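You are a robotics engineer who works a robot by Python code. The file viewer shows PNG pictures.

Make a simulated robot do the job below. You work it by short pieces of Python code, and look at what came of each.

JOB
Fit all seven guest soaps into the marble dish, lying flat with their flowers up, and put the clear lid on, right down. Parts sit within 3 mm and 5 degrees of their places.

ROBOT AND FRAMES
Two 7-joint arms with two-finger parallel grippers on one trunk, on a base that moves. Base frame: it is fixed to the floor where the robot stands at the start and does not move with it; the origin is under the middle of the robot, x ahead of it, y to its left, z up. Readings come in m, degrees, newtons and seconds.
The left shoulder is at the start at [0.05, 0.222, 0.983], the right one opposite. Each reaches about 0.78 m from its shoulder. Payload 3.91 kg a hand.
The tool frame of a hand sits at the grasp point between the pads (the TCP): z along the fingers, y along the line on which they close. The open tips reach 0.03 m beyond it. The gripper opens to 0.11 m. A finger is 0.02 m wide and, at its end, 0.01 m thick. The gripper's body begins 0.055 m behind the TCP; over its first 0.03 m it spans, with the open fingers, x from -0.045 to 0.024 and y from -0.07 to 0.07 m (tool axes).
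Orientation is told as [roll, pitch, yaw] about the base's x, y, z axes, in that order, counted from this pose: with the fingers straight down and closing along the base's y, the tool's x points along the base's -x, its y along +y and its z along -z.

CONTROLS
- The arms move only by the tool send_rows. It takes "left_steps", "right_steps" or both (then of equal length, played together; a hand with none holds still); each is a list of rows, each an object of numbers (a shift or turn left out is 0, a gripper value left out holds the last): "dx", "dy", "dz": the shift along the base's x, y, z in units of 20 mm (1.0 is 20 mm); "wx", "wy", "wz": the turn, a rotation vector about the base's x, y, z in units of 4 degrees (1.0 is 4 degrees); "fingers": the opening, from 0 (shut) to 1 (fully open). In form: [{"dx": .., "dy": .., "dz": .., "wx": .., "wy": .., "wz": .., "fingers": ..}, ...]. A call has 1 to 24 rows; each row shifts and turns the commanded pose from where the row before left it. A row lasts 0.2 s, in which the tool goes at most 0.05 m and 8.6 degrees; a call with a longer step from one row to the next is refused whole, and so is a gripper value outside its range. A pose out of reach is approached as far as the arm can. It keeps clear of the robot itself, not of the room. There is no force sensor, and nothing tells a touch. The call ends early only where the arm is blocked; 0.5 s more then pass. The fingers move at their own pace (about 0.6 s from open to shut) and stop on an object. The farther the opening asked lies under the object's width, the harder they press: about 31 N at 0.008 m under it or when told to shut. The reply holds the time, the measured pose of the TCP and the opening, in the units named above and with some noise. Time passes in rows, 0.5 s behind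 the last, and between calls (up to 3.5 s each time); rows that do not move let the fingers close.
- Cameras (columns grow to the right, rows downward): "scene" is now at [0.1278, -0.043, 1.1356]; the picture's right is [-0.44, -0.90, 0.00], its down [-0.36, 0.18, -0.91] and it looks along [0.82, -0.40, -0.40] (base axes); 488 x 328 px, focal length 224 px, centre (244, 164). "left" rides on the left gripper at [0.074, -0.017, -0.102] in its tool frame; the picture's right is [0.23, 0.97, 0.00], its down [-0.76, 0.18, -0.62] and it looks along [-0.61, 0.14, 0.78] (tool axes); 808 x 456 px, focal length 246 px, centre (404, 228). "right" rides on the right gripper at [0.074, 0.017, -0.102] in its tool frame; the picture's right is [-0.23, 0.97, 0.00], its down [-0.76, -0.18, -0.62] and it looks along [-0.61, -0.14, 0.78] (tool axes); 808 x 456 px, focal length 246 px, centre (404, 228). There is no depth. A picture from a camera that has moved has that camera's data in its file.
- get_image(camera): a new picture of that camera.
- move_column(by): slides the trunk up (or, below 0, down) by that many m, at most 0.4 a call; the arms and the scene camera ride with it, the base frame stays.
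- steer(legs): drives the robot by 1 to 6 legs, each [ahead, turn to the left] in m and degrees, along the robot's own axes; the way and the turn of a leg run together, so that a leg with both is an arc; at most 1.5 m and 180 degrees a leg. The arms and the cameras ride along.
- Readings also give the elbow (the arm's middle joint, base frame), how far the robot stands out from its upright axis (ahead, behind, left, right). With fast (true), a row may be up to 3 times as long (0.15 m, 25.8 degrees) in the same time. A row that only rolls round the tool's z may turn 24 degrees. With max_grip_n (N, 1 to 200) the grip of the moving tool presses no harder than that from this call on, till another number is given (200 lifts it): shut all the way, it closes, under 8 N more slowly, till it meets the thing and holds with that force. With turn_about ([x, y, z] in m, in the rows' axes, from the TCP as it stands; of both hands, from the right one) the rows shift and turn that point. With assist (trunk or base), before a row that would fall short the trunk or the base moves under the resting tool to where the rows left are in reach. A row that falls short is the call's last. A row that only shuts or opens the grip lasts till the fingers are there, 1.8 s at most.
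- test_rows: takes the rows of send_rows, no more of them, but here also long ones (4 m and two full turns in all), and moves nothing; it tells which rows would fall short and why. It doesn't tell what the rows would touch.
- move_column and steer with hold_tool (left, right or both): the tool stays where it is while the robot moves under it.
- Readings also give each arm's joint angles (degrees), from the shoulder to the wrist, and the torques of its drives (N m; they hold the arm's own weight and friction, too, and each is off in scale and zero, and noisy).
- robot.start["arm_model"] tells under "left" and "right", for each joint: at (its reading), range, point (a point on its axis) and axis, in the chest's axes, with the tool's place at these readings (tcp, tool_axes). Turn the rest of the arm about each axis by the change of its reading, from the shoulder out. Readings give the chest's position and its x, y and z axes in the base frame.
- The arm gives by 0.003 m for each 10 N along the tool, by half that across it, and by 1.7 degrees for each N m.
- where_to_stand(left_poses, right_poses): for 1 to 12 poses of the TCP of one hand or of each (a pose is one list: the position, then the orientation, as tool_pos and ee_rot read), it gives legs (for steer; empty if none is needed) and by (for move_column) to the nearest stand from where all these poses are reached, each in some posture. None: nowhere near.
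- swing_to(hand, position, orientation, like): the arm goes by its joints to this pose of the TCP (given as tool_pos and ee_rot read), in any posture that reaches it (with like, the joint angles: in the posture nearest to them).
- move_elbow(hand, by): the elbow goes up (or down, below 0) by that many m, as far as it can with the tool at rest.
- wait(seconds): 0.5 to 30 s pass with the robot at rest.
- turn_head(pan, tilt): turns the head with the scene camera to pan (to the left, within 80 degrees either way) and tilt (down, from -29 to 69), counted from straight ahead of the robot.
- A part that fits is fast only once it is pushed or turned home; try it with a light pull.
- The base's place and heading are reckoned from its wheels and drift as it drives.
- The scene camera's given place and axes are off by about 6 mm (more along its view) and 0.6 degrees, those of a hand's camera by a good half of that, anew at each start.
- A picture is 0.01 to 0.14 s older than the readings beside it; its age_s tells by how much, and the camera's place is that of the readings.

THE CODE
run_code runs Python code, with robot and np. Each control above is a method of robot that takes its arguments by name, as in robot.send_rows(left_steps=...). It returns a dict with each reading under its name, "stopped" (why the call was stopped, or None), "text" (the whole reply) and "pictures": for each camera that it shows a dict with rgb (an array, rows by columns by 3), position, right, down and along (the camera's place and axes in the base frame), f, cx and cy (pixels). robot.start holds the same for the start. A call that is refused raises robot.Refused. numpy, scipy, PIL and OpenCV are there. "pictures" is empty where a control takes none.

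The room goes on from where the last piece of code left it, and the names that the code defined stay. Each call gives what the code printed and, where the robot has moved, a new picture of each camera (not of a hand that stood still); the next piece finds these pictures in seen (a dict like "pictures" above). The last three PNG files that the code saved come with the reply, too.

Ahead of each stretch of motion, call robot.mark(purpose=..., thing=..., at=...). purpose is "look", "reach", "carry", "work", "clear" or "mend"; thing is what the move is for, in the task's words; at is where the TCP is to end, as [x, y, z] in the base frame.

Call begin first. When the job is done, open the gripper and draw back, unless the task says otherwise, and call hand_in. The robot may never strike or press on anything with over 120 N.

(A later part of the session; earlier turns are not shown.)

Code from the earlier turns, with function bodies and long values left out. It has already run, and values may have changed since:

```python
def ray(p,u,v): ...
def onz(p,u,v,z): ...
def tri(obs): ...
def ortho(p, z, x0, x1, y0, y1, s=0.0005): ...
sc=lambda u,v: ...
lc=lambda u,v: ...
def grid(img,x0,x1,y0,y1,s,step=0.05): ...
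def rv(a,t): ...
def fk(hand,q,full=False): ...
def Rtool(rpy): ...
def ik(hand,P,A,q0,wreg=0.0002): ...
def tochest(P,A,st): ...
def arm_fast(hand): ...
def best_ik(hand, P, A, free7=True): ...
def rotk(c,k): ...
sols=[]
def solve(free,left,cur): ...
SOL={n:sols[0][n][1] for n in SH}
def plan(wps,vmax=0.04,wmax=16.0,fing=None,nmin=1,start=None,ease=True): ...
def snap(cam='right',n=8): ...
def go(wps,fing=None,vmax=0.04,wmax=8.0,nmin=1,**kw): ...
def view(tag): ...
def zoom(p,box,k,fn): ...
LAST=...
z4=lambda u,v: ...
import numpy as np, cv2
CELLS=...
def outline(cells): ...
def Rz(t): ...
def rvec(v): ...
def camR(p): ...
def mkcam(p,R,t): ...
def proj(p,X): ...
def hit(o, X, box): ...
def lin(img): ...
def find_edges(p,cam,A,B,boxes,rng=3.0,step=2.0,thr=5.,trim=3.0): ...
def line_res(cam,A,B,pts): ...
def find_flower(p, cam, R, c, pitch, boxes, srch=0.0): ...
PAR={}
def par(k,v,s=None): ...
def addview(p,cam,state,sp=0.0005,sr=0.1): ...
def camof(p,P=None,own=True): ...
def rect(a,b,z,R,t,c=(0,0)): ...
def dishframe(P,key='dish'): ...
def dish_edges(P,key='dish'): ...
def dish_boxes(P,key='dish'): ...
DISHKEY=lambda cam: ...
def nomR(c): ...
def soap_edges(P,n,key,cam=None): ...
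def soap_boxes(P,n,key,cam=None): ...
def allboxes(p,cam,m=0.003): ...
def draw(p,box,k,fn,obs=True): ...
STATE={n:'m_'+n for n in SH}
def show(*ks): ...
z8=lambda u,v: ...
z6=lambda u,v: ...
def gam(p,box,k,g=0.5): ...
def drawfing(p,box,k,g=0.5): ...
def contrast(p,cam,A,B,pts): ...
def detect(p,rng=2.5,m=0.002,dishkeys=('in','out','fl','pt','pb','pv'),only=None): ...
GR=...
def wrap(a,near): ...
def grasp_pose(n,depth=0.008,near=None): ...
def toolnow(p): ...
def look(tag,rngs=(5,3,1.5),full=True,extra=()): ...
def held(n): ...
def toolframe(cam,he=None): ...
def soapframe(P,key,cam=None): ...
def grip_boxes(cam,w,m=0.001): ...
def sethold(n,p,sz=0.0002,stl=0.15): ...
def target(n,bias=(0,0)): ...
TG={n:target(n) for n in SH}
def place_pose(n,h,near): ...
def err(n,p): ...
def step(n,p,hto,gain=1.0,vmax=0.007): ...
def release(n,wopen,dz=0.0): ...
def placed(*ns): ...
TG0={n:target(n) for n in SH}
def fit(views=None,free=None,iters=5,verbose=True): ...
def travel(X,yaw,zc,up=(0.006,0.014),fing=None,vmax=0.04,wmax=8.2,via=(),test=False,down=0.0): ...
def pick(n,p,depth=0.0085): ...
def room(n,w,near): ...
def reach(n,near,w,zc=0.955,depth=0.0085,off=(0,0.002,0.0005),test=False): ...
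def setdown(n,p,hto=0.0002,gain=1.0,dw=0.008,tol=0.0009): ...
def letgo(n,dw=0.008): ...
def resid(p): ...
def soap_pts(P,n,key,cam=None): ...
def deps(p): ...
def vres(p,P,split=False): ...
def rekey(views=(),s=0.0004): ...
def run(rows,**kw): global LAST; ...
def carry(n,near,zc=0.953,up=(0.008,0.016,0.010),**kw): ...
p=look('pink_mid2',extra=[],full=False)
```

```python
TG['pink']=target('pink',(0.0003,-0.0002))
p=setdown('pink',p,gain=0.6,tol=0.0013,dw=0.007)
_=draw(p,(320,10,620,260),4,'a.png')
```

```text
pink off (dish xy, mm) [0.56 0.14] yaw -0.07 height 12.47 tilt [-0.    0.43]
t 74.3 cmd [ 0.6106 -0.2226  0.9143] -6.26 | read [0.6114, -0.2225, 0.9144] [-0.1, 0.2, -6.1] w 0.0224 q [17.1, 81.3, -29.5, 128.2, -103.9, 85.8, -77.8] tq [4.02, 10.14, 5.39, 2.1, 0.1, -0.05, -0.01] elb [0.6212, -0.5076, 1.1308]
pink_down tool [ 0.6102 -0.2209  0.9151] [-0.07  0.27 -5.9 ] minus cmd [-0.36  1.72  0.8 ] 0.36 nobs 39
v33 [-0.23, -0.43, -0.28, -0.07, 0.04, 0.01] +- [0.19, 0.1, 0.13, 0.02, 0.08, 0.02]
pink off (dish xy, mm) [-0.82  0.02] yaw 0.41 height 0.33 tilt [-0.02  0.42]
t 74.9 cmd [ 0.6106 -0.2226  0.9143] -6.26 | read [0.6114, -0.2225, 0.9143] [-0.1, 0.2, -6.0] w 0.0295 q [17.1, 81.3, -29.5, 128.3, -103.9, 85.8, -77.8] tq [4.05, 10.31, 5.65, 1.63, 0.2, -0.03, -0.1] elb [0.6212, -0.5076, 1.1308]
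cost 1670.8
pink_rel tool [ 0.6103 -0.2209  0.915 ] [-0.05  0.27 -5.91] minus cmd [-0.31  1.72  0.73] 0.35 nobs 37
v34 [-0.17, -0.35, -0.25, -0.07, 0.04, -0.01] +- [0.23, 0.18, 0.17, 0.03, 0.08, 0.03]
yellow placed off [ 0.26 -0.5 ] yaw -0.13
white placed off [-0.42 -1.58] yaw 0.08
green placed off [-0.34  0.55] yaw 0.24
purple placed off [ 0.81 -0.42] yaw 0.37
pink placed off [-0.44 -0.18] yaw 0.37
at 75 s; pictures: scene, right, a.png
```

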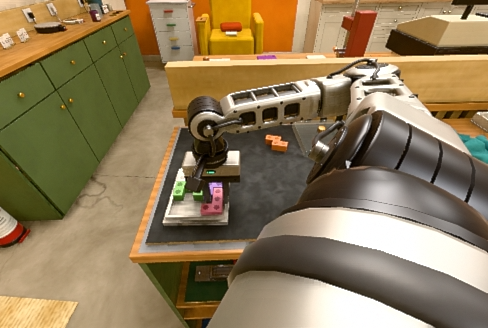

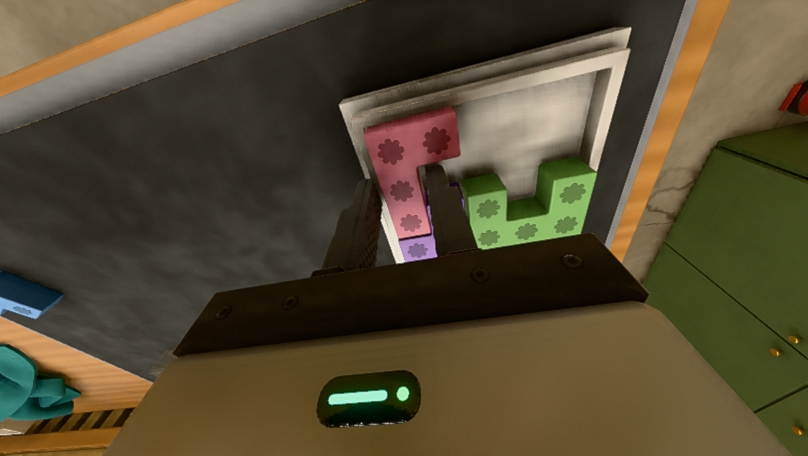

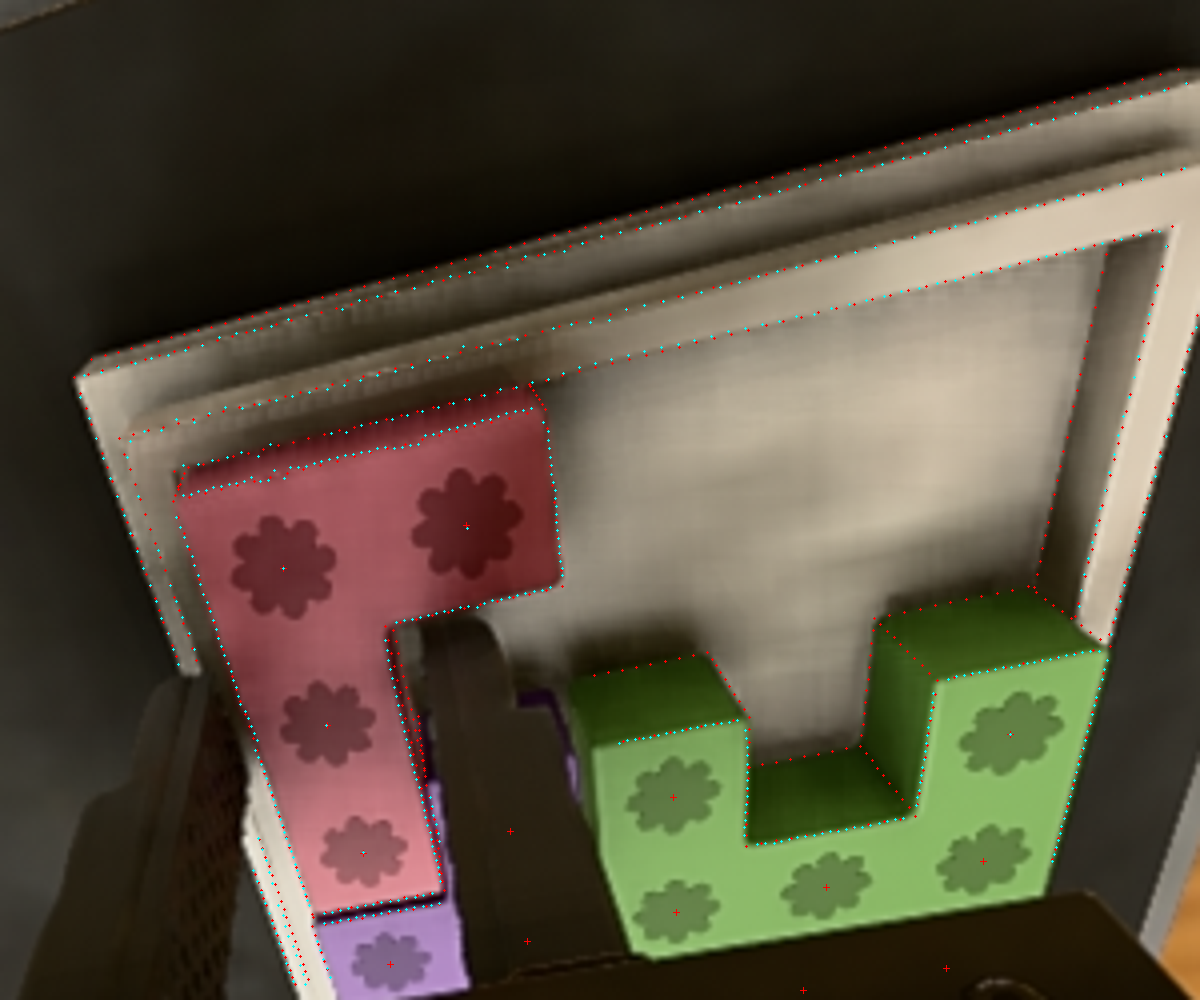

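```python
GR['orange']=((-0.5,-1),-90); SOL['orange']=(3,-3,-1); TG0['orange']=target('orange'); TG['orange']=target('orange')
print(sorted(map(tuple,(rotk(CELLS['orange'],3)+[-3,-1]).astype(int).tolist())),sorted((int(a),int(b)) for a,b in sols[0]['orange'][0]))
room('orange',0.060,-110); _=reach('orange',-110,0.060,test=True)
p=reach('orange',-110,0.060,depth=0.0083)
_=draw(p,(200,0,600,260),4,'a.png')
```

```text
[(-5, 0), (-4, -1), (-4, 0), (-3, -1)] [(-5, 0), (-4, -1), (-4, 0), (-3, -1)]
orange {'orange': 6.7}
[ 0.83376383 -0.41287233  0.90154969] -110.40072535351698
16 every row is in reach
[ 0.83376383 -0.41287233  0.90174969] -110.40072535351698
t 78.7 cmd [ 0.8338 -0.4149  0.9332] -110.4 | read [0.8339, -0.4148, 0.9344] [0.1, -0.1, -110.4] w 0.0603 q [14.5, 104.3, -45.3, 80.1, -69.3, 63.8, -37.8] tq [3.55, 16.88, 5.19, -2.69, 0.2, -0.07, 0.0] elb [0.601, -0.5334, 1.2424]
cost 1692.5
orange_pre tool [ 0.8343 -0.4143  0.933 ] [ 1.1000e-01 -1.8000e-01 -1.1026e+02] minus cmd [ 0.56  0.6  -0.22] 0.14 nobs 23
v35 [-0.66, 0.32, -0.07, -0.0, 0.07, 0.05] +- [0.26, 0.28, 0.23, 0.07, 0.08, 0.04]
m_orange [853.47, -394.63, -20.38] +- [0.17, 0.19, 0.11]
at 79 s; pictures: scene, right, a.png
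```

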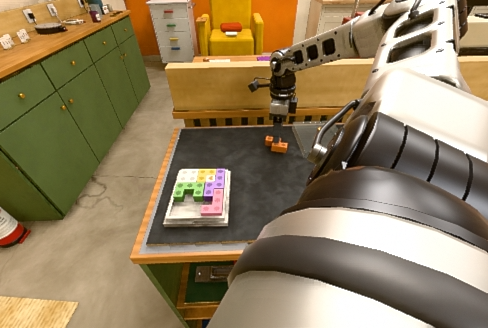

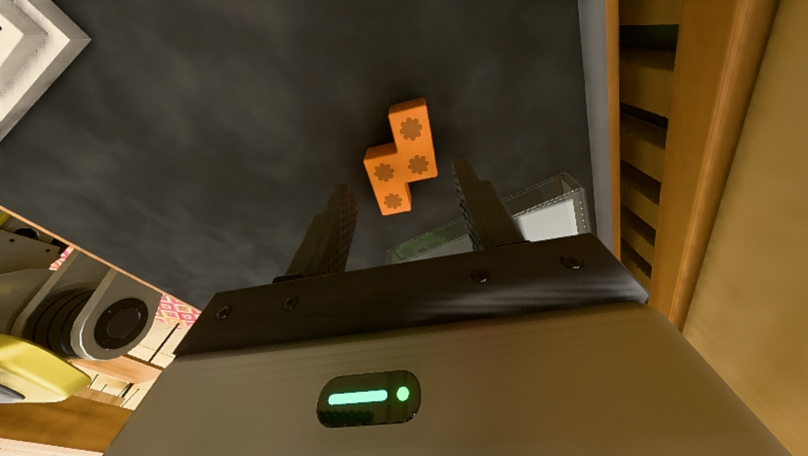

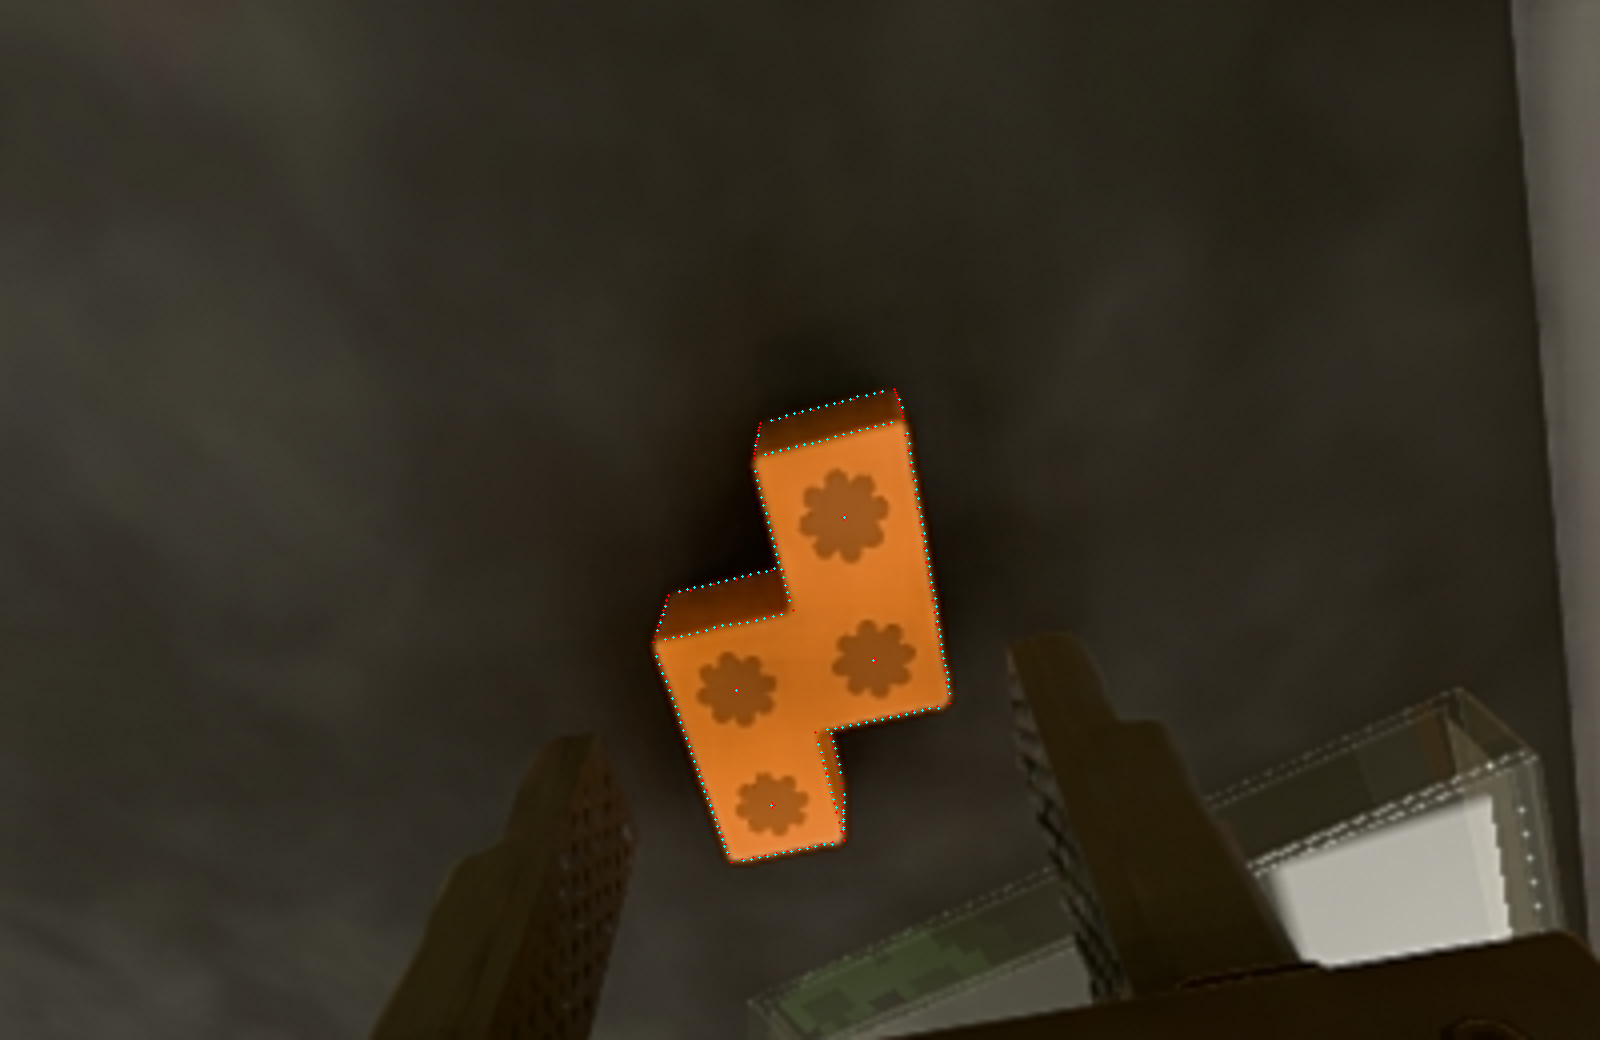

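```python
p=pick('orange',p,depth=0.0083)
_=draw(p,(280,80,560,270),4,'b.png')
assert abs(LAST['right_gripper_width']-0.0464)<0.002
TG['orange']=target('orange',(-0.0007,0.0005)); OFF=np.array([0.0002,0.0021,0.0005])
p=carry('orange',-186)
_=draw(p,(220,0,620,280),4,'a.png')
```

```text
shift [ -0.48   1.3  -31.31] -0.12
t 80.3 cmd [ 0.8333 -0.4136  0.9019] -110.52 | read [0.8323, -0.4127, 0.9019] [0.2, -0.1, -110.4] w 0.0467 q [13.1, 100.8, -45.8, 79.0, -71.6, 61.0, -37.0] tq [3.11, 16.34, 5.0, -2.9, 0.15, 0.06, -0.09] elb [0.609, -0.533, 1.2269]
cost 1710.3
orange_grip tool [ 0.8332 -0.4121  0.9031] [ 1.6000e-01  4.0000e-02 -1.1032e+02] minus cmd [-0.13  1.44  1.2 ] 0.2 nobs 19
v36 [0.0, -0.0, -0.06, -0.02, 0.04, 0.0] +- [0.5, 0.5, 0.27, 0.09, 0.09, 0.1]
m_orange [853.47, -394.63, -20.38] +- [0.17, 0.19, 0.11]
m_orange2 [852.58, -394.47, -20.51] +- [0.56, 0.56, 0.15]
held orange grip centre xy [ 0.7  -0.08] depth 6.88 yaw -0.19 tilt [-0.16 -0.04] +- [1.  1.  0.2] [1.   0.15 0.15]
[ 0.61783313 -0.13689285  0.94122982] -185.9430388647901
t 84.0 cmd [ 0.6176 -0.139   0.9407] -186.14 | read [0.6187, -0.137, 0.9416] [0.0, -0.1, 174.1] w 0.0468 q [-47.5, 128.7, 24.8, 116.4, -77.0, 53.9, 105.8] tq [7.21, 4.98, 4.42, -1.73, 0.1, 0.02, -0.12] elb [0.6412, -0.3714, 1.2962]
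cost 1761.9
orange_hover tool [ 0.6191 -0.1361  0.9423] [-6.0000e-02 -3.0000e-02  1.7425e+02] minus cmd [1.5  2.93 1.61] 0.39 nobs 65
v37 [0.11, 0.38, -0.12, 0.02, -0.04, 0.07] +- [0.25, 0.26, 0.16, 0.08, 0.07, 0.07]
held orange grip centre xy [ 0.5  -0.03] depth 6.87 yaw -0.22 tilt [-0.11 -0.1 ] +- [0.1  0.07 0.16] [0.09 0.14 0.13]
yellow placed off [ 0.26 -0.37] yaw -0.17
white placed off [-0.49 -1.25] yaw 0.01
green placed off [-0.15  0.7 ] yaw 0.31
purple placed off [ 0.81 -0.29] yaw 0.34
pink placed off [-0.14 -0.02] yaw 0.42
orange off (dish xy, mm) [1.37 0.99] yaw 0.16 height 26.15 tilt [0.17 0.13]
at 84 s; pictures: scene, right, b.png, a.png
```

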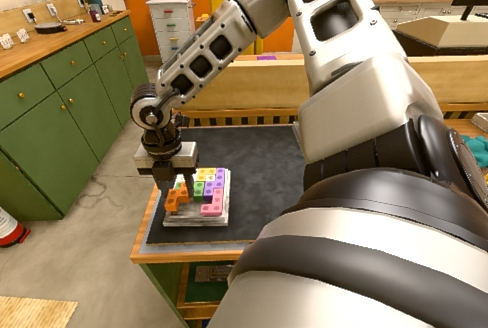

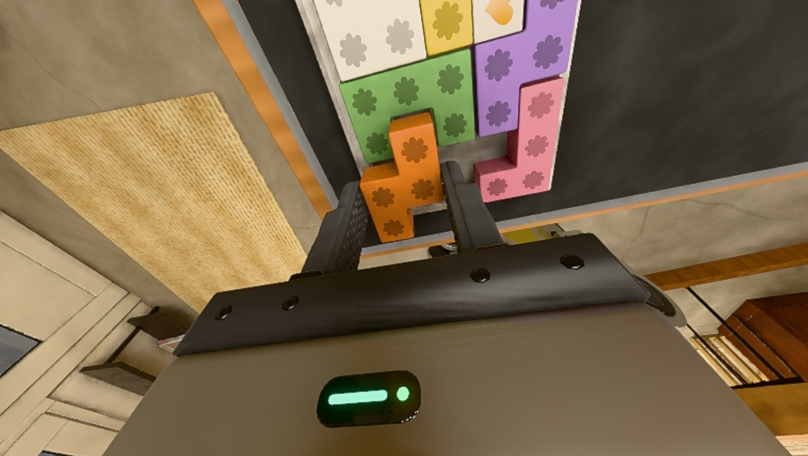

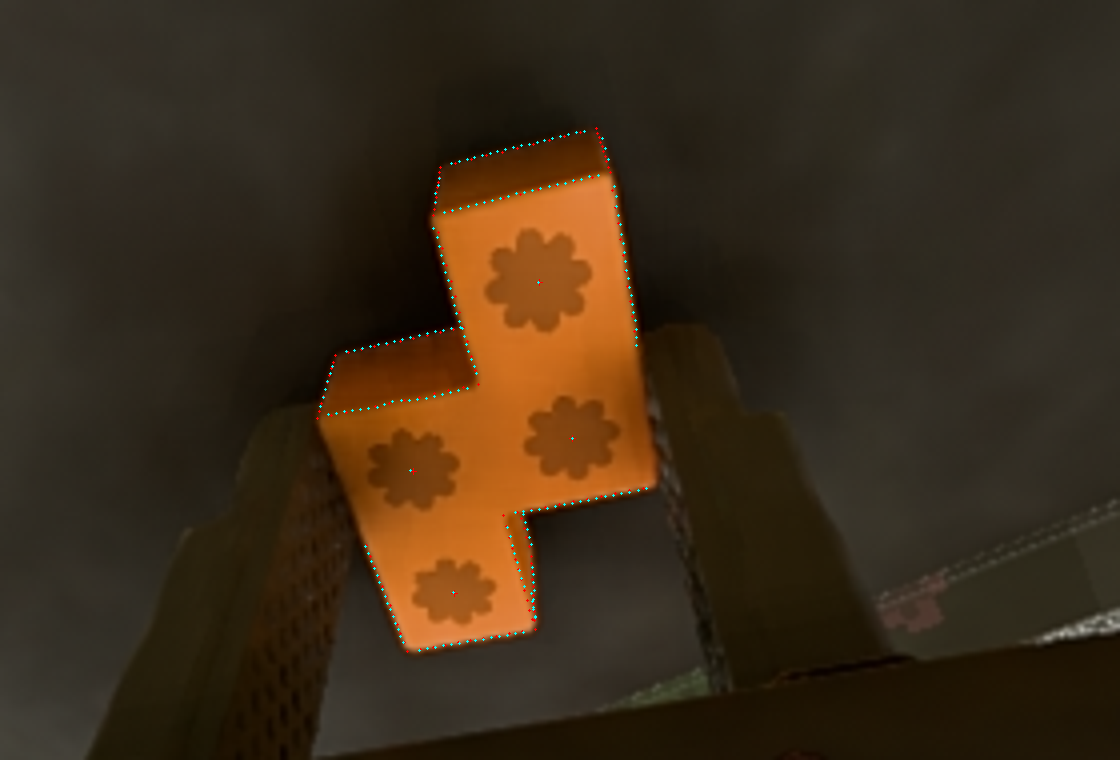

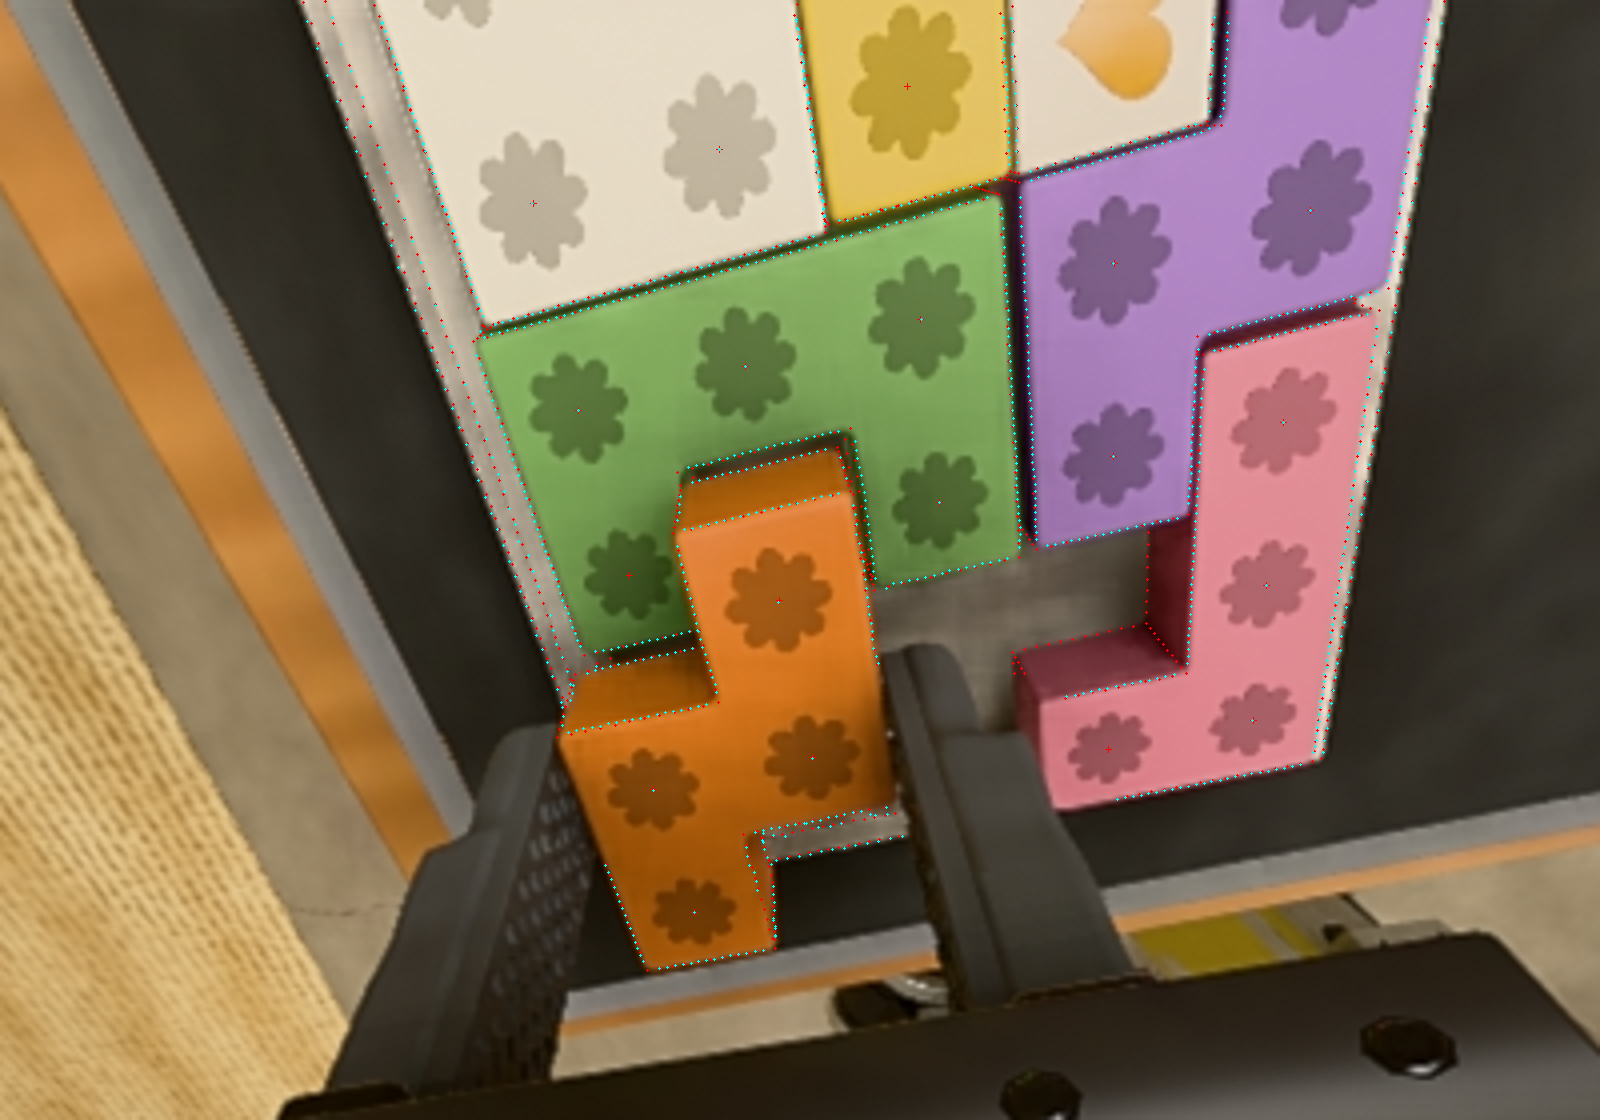

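```python
def step2(n,p,hmid,hto,gain=1.0):
    d,da,h=err(n,p); d=d*gain
    rows=[{'dx':d[0]/0.02,'dy':d[1]/0.02,'dz':(hmid-h)/0.02,'wz':da*gain/4}]
    k=max(2,int(np.ceil((hmid-hto)/0.004))); rows+=[{'dz':(hto-hmid)/k/0.02}]*k
    return run(rows)
TG['orange']=target('orange',(-0.0001,0.0004))
step2('orange',p,0.0238,0.0132,gain=0.7)
p=look('orange_mid',extra=[],full=False); d,da,h=err('orange',p)
_=draw(p,(290,40,590,260),4,'a.png')
```

```text
orange off (dish xy, mm) [0.77 1.09] yaw 0.16 height 26.15 tilt [0.17 0.13]
t 85.0 cmd [ 0.617  -0.1397  0.9278] -186.25 | read [0.6167, -0.1376, 0.9285] [0.0, -0.1, 173.7] w 0.0468 q [-49.6, 129.4, 24.2, 116.3, -78.7, 51.7, 107.4] tq [6.95, 5.09, 4.6, -1.59, 0.08, -0.05, -0.02] elb [0.641, -0.3642, 1.2943]
orange_mid tool [ 0.6182 -0.1372  0.9281] [ 1.1000e-01 -2.0000e-02  1.7384e+02] minus cmd [1.18 2.49 0.29] 0.09 nobs 64
v38 [0.01, -0.27, 0.67, -0.03, -0.07, 0.1] +- [0.15, 0.17, 0.09, 0.06, 0.06, 0.03]
orange off (dish xy, mm) [-0.03 -0.28] yaw -0.25 height 11.88 tilt [0.   0.11]
at 85 s; pictures: scene, right, a.png
```

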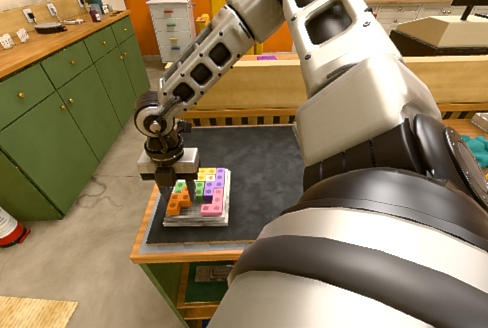

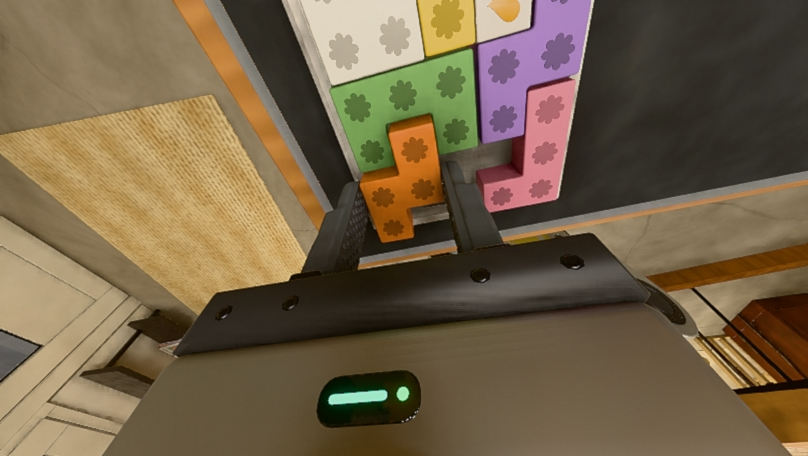

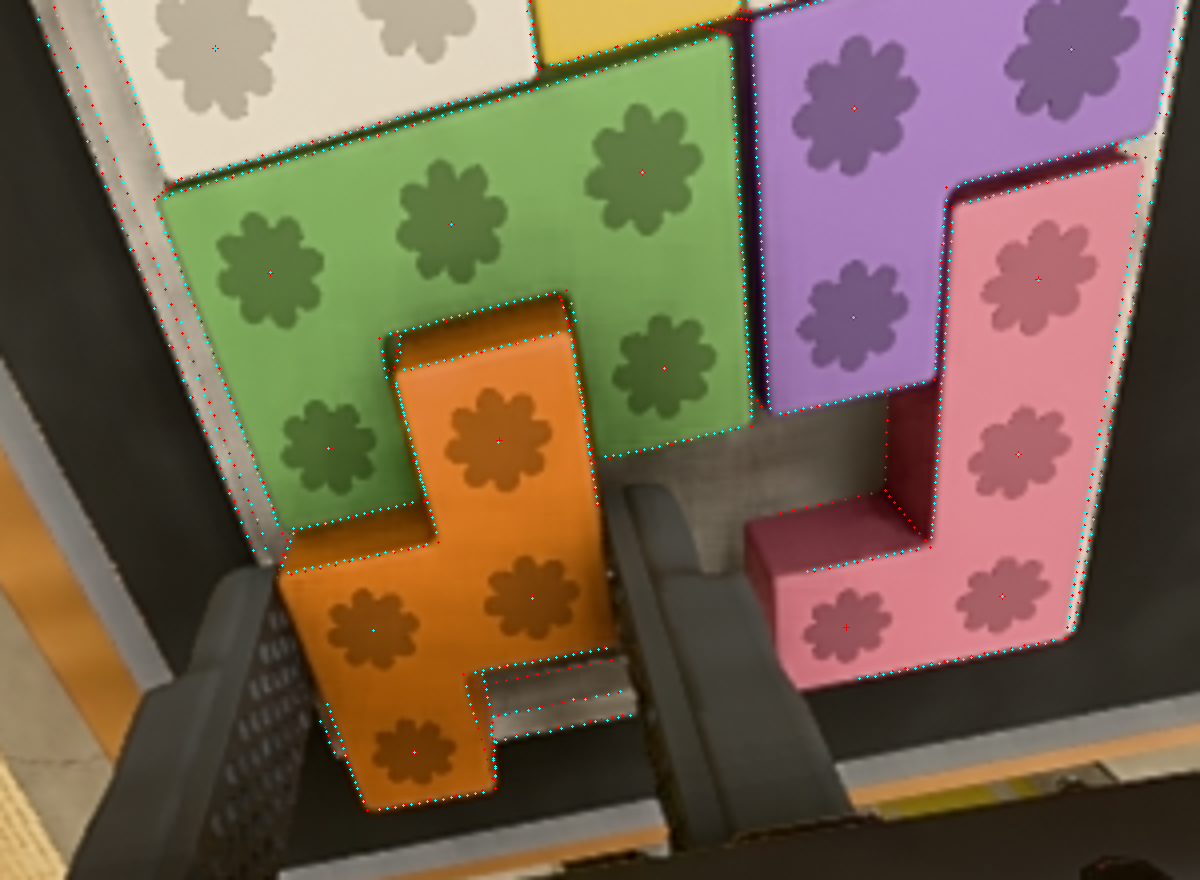

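```python
TG['orange']=target('orange',(0.0004,0.0006))
p=setdown('orange',p,gain=1.0,tol=0.0011,dw=0.007)
_=draw(p,(290,40,590,260),4,'a.png')
```

```text
orange off (dish xy, mm) [-0.53 -0.48] yaw -0.25 height 11.88 tilt [0.   0.11]
t 85.9 cmd [ 0.6176 -0.1393  0.9161] -186.0 | read [0.6191, -0.1388, 0.917] [0.1, 0.0, 174.2] w 0.0468 q [-51.5, 129.8, 23.8, 115.7, -80.0, 49.9, 107.4] tq [6.57, 5.36, 4.91, -1.82, 0.16, -0.03, -0.06] elb [0.6427, -0.3611, 1.2912]
orange_down tool [ 0.6189 -0.1382  0.9165] [-1.0000e-02  5.0000e-02  1.7435e+02] minus cmd [1.33 1.03 0.42] 0.35 nobs 61
v39 [0.31, 0.63, 0.18, 0.04, -0.03, 0.06] +- [0.14, 0.15, 0.09, 0.06, 0.06, 0.03]
orange off (dish xy, mm) [ 0.36 -1.35] yaw 0.26 height 0.33 tilt [0.12 0.04]
NOT released
at 86 s; pictures: scene, right, a.png
```

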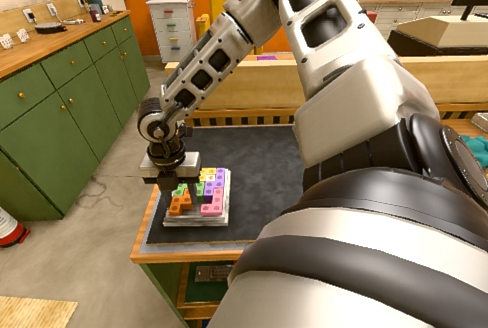

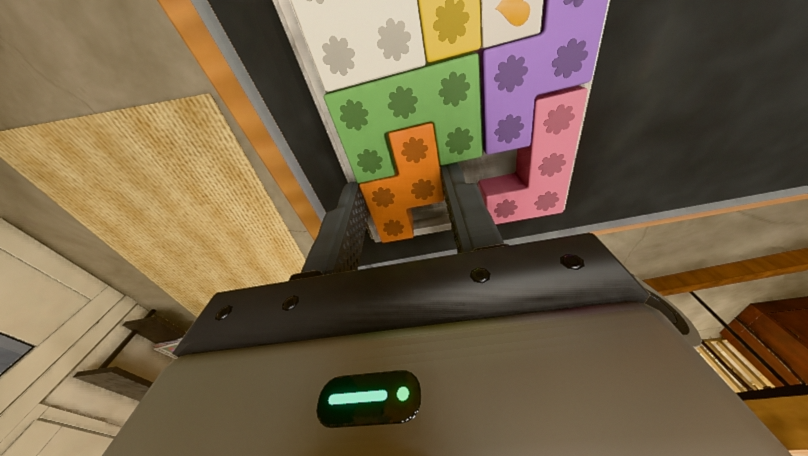

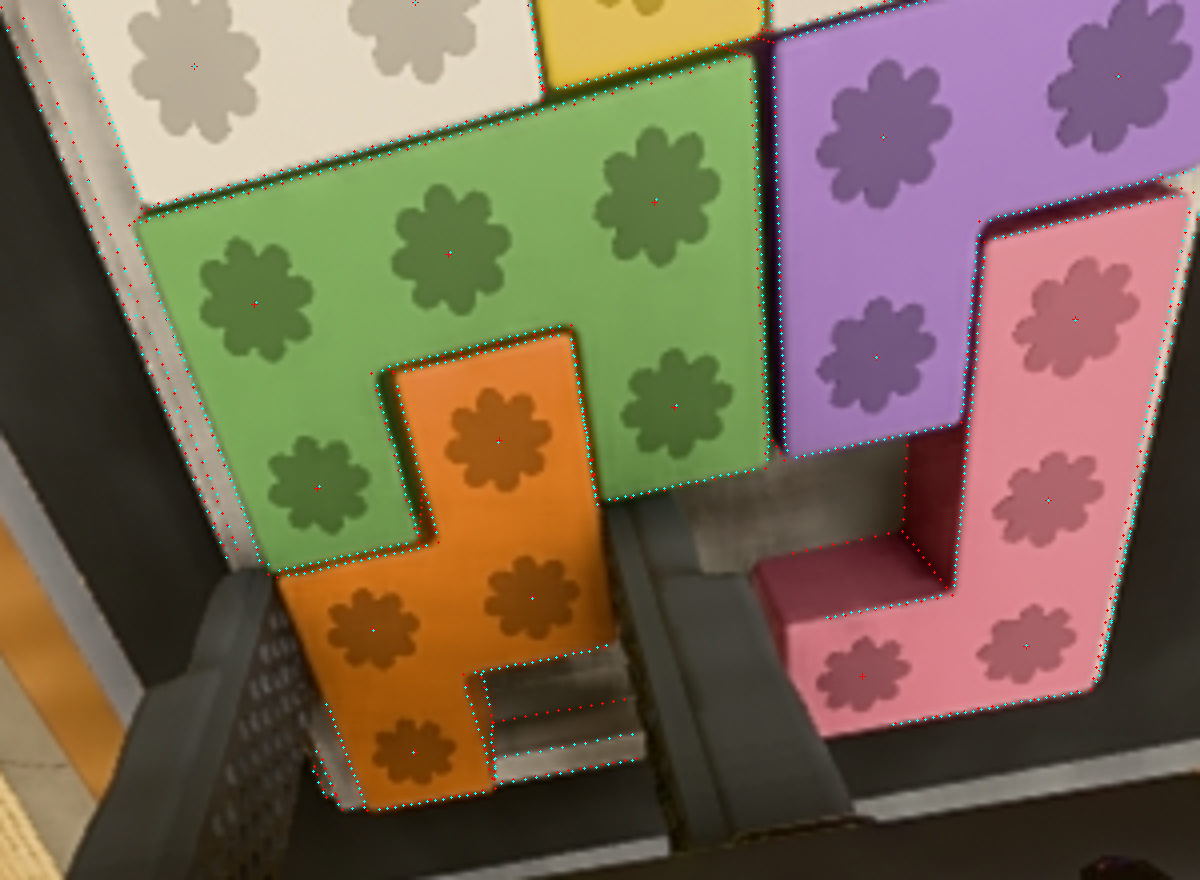

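```python
TG['orange']=target('orange',(0.0006,0.0006))
d,da,h=err('orange',p)
run([{'dx':d[0]*0.8/0.02,'dy':d[1]*0.8/0.02,'wz':0.5*da/4},{}])
p=look('orange_down2',extra=[],full=False); d,da,h=err('orange',p)
if np.linalg.norm(d)<0.0009: p=letgo('orange',0.007)
_=draw(p,(290,40,590,260),4,'a.png')
```

```text
orange off (dish xy, mm) [ 0.16 -1.35] yaw 0.26 height 0.33 tilt [0.12 0.04]
t 86.4 cmd [ 0.6176 -0.1382  0.9161] -186.13 | read [0.6195, -0.1387, 0.9173] [0.1, 0.0, 174.2] w 0.0468 q [-51.6, 129.9, 24.0, 115.5, -79.8, 50.0, 107.3] tq [7.18, 5.43, 4.78, -1.78, 0.17, 0.1, -0.11] elb [0.6428, -0.3588, 1.2875]
orange_down2 tool [ 0.6193 -0.1367  0.9171] [4.0000e-02 3.0000e-02 1.7433e+02] minus cmd [1.7  1.47 0.99] 0.46 nobs 61
v40 [0.8, 0.53, 0.04, 0.09, -0.09, 0.1] +- [0.14, 0.16, 0.09, 0.06, 0.06, 0.03]
orange off (dish xy, mm) [0.34 0.17] yaw 0.24 height 0.9 tilt [0.07 0.06]
t 87.0 cmd [ 0.6176 -0.1382  0.9161] -186.13 | read [0.6196, -0.1386, 0.9175] [0.1, 0.0, 174.2] w 0.0534 q [-51.6, 130.0, 24.0, 115.5, -79.7, 50.0, 107.3] tq [6.91, 5.07, 4.76, -1.5, 0.16, -0.01, -0.03] elb [0.6428, -0.3588, 1.2875]
cost 1928.4
orange_rel tool [ 0.6192 -0.1367  0.9172] [4.000e-02 2.000e-02 1.743e+02] minus cmd [1.61 1.49 1.08] 0.43 nobs 59
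v41 [0.71, 0.4, -0.08, 0.08, -0.06, 0.05] +- [0.19, 0.2, 0.13, 0.06, 0.06, 0.04]
yellow placed off [ 0.25 -0.35] yaw -0.05
white placed off [-0.48 -1.31] yaw -0.01
green placed off [0.07 0.49] yaw 0.33
purple placed off [ 0.77 -0.29] yaw 0.31
pink placed off [-0.18 -0.02] yaw 0.43
orange placed off [0.8  0.83] yaw 0.2
at 87 s; pictures: scene, right, a.png
```

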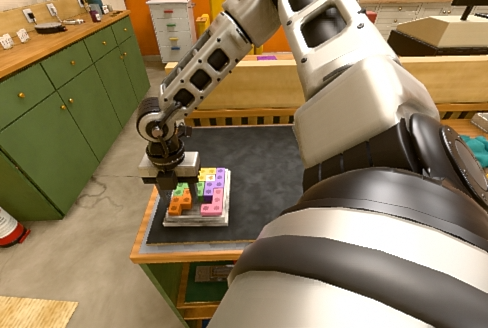

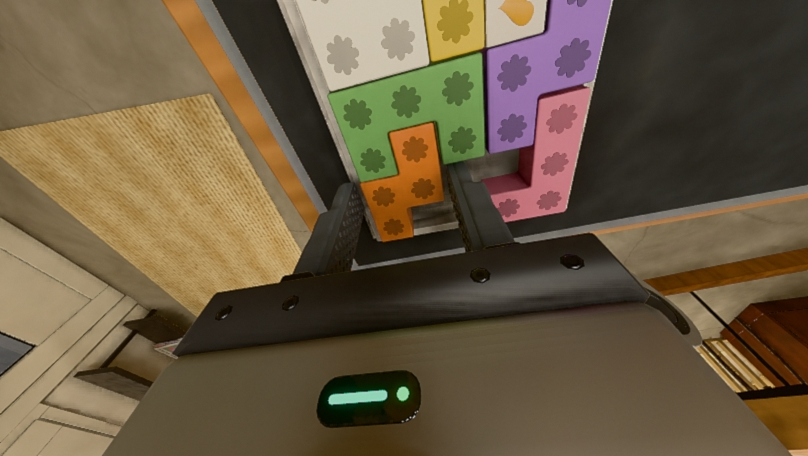

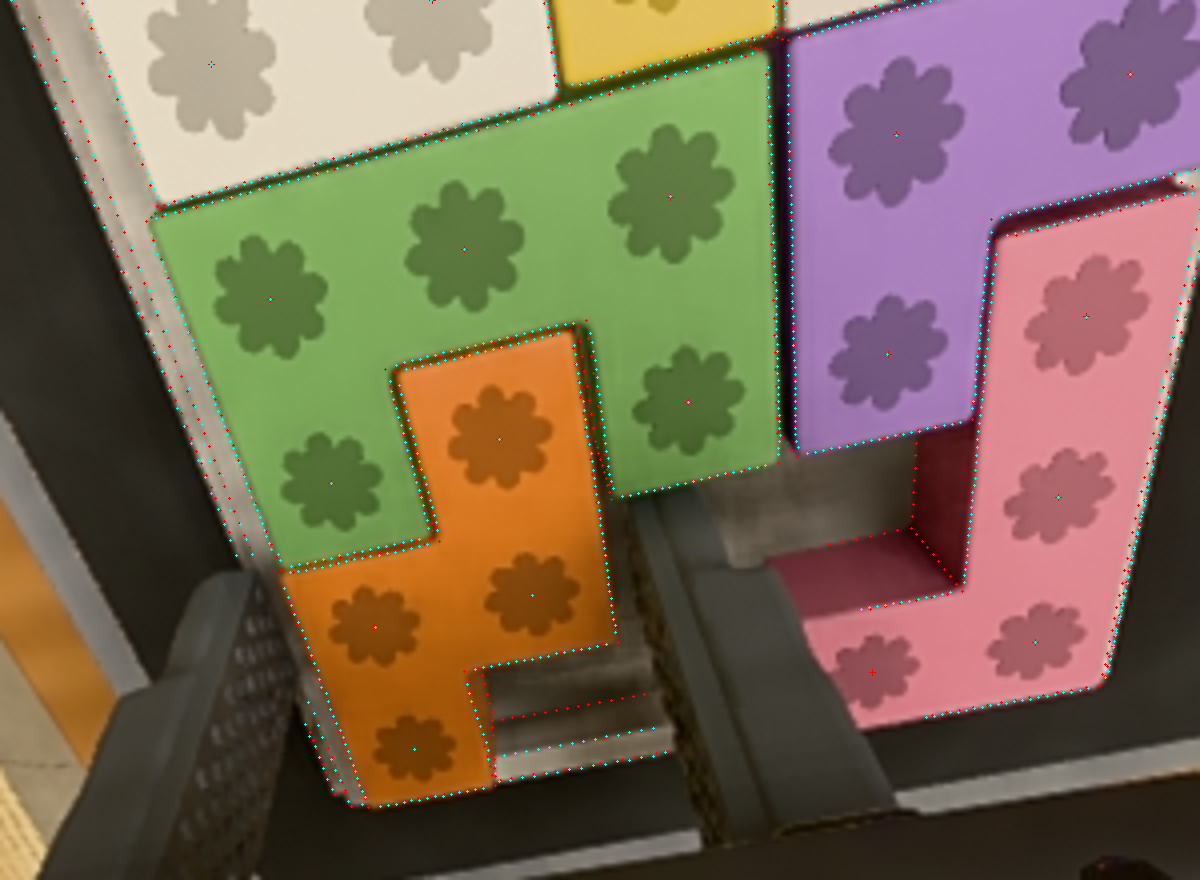

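```python
GR['blue']=((-1,-0.5),-180)
room('blue',0.060,-162); rows=reach('blue',-162,0.060,depth=0.0063,test=True)
p=reach('blue',-162,0.060,depth=0.0063)
_=draw(p,(200,0,600,260),4,'a.png')
```

```text
blue {'blue': 6.7}
[ 0.60084402 -0.64119053  0.90374069] -162.18924394603079
16 every row is in reach
[ 0.60084402 -0.64119053  0.90374069] -162.18924394603079
t 90.8 cmd [ 0.6008 -0.6432  0.9352] -162.19 | read [0.6021, -0.6407, 0.9362] [-0.2, 0.0, -162.0] w 0.0595 q [41.2, 144.5, -109.9, 109.7, -52.2, 36.5, -26.3] tq [-3.45, 9.61, 3.39, -3.0, 0.09, -0.13, -0.01] elb [0.4262, -0.5996, 1.3498]
cost 1937.6
blue_pre tool [ 0.6023 -0.6414  0.936 ] [-6.0000e-02  4.0000e-02 -1.6193e+02] minus cmd [1.48 1.83 0.74] 0.26 nobs 19
v42 [-0.39, 0.01, -0.18, 0.01, 0.04, -0.03] +- [0.31, 0.31, 0.3, 0.09, 0.08, 0.08]
m_blue [620.14, -622.43, 17.84] +- [0.22, 0.23, 0.07]
at 91 s; pictures: scene, right, a.png
```

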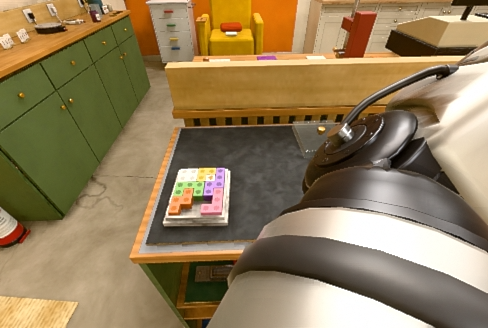

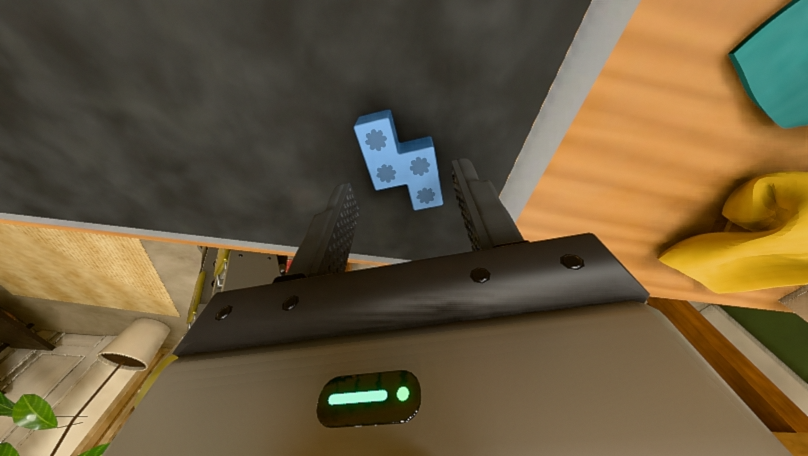

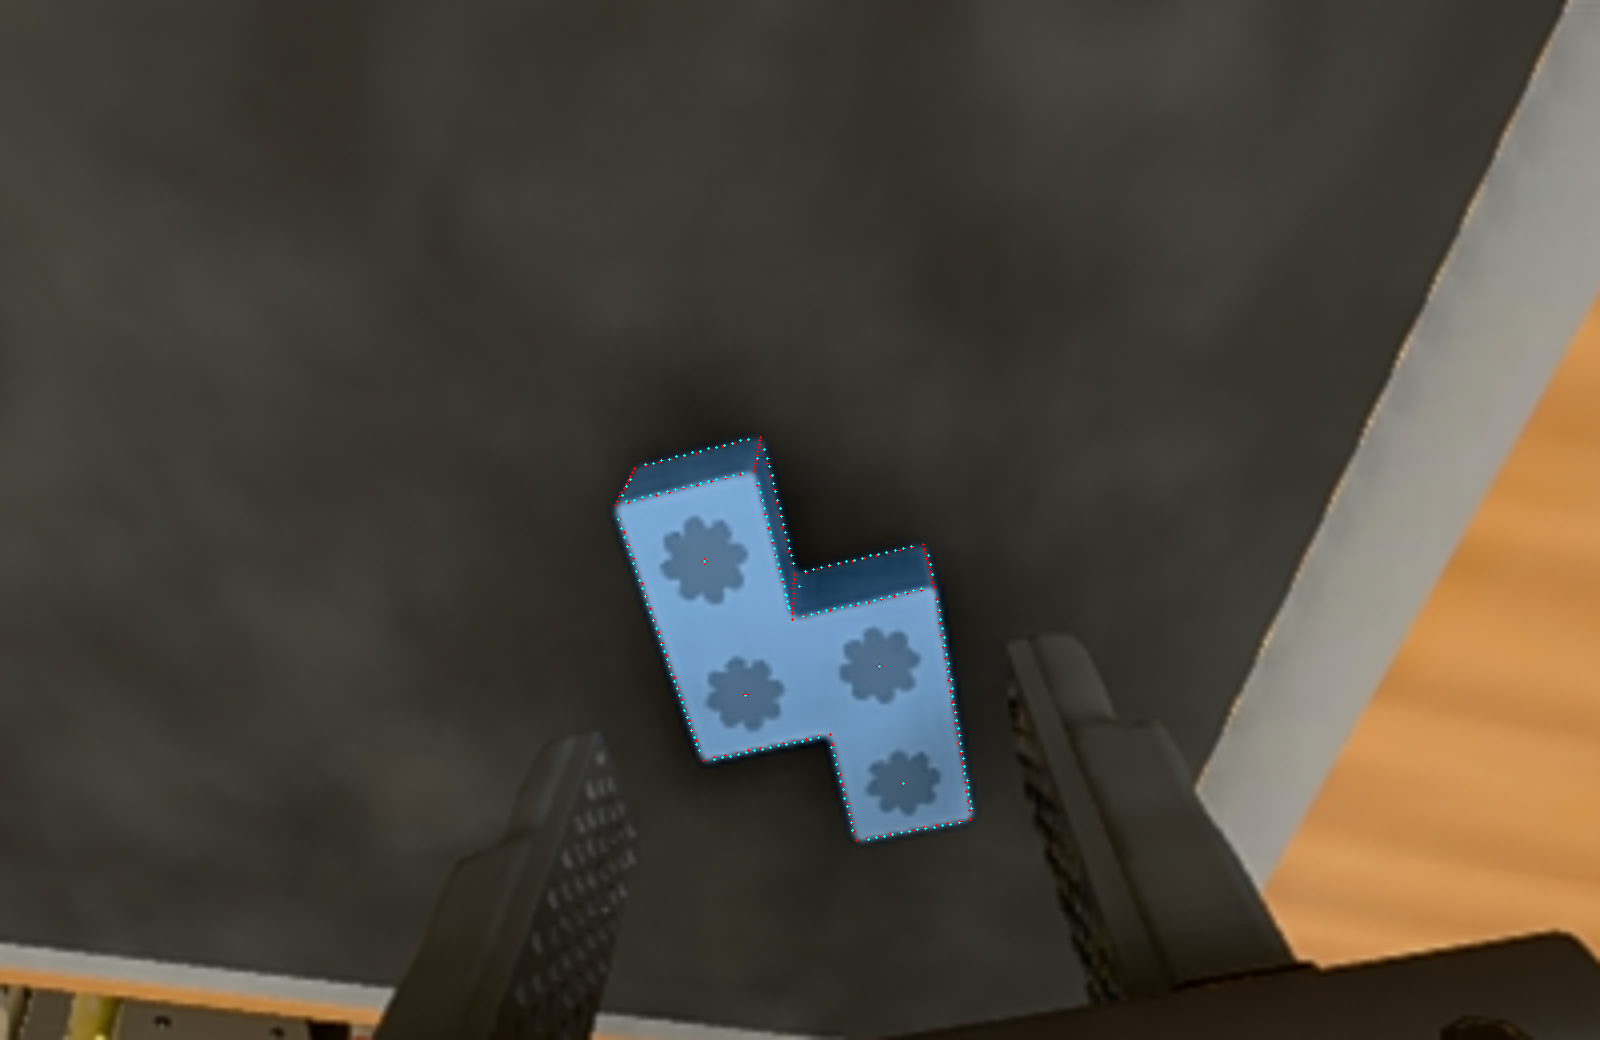

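```python
p=pick('blue',p,depth=0.0063)
_=draw(p,(280,80,560,270),4,'b.png')
assert abs(LAST['right_gripper_width']-0.0464)<0.002
v=PAR[STATE['blue']]; assert v[2]+PAR['soap'][2]+0.03>0.0045
TG['blue']=target('blue',(0.0,0.0003)); OFF=np.array([0.0007,0.0021,0.0007])
p=carry('blue',-96,zc=0.956)
_=draw(p,(220,0,620,280),4,'a.png')
```

```text
shift [ -1.37   0.14 -32.27] -0.23
t 92.6 cmd [ 0.5995 -0.6431  0.903 ] -162.42 | read [0.6007, -0.6402, 0.9037] [0.1, 0.0, -162.4] w 0.0465 q [42.2, 139.4, -114.3, 108.7, -53.7, 30.9, -24.3] tq [-2.82, 10.5, 2.18, -3.35, 0.13, 0.05, -0.12] elb [0.4455, -0.6025, 1.3323]
cost 1952.0
blue_grip tool [ 0.6012 -0.6401  0.903 ] [-0.0000e+00  6.0000e-02 -1.6234e+02] minus cmd [1.76 2.93 0.04] 0.08 nobs 19
v43 [-0.0, -0.0, -0.91, 0.03, -0.06, 0.0] +- [0.5, 0.5, 0.25, 0.1, 0.09, 0.1]
m_blue [620.14, -622.42, 17.84] +- [0.22, 0.23, 0.07]
m_blue2 [621.07, -621.01, 17.71] +- [0.56, 0.56, 0.15]
held blue grip centre xy [-0.66 -0.16] depth 7.04 yaw -359.95 tilt [ 0.   -0.06] +- [1.  1.  0.2] [1.   0.15 0.15]
[ 0.60202787 -0.17226041  0.94105146] -96.14940699937085
t 96.7 cmd [ 0.6013 -0.1744  0.9404] -96.35 | read [0.601, -0.1732, 0.9405] [-0.2, 0.2, -96.2] w 0.0465 q [-37.0, 133.0, 9.8, 125.0, -76.4, 44.0, 17.6] tq [6.1, 6.85, 3.93, -1.5, 0.1, -0.11, 0.05] elb [0.6236, -0.3778, 1.3332]
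cost 2010.9
blue_hover tool [ 0.6011 -0.172   0.94  ] [-4.000e-02  2.700e-01 -9.618e+01] minus cmd [-0.23  2.34 -0.35] 0.17 nobs 77
v44 [0.97, 0.44, 0.04, 0.06, -0.04, 0.01] +- [0.25, 0.24, 0.17, 0.07, 0.07, 0.05]
held blue grip centre xy [-0.53 -0.18] depth 7.02 yaw -359.94 tilt [ 0.   -0.02] +- [0.1  0.08 0.16] [0.1  0.14 0.13]
yellow placed off [-0.01 -0.68] yaw 0.08
white placed off [-0.74 -1.35] yaw 0.0
green placed off [-0.14  0.35] yaw 0.31
purple placed off [ 0.47 -0.31] yaw 0.31
pink placed off [-0.19 -0.02] yaw 0.42
orange placed off [0.57 0.76] yaw 0.07
blue off (dish xy, mm) [-0.94  0.28] yaw -0.02 height 23.97 tilt [0.25 0.04]
at 97 s; pictures: scene, right, b.png, a.png
```

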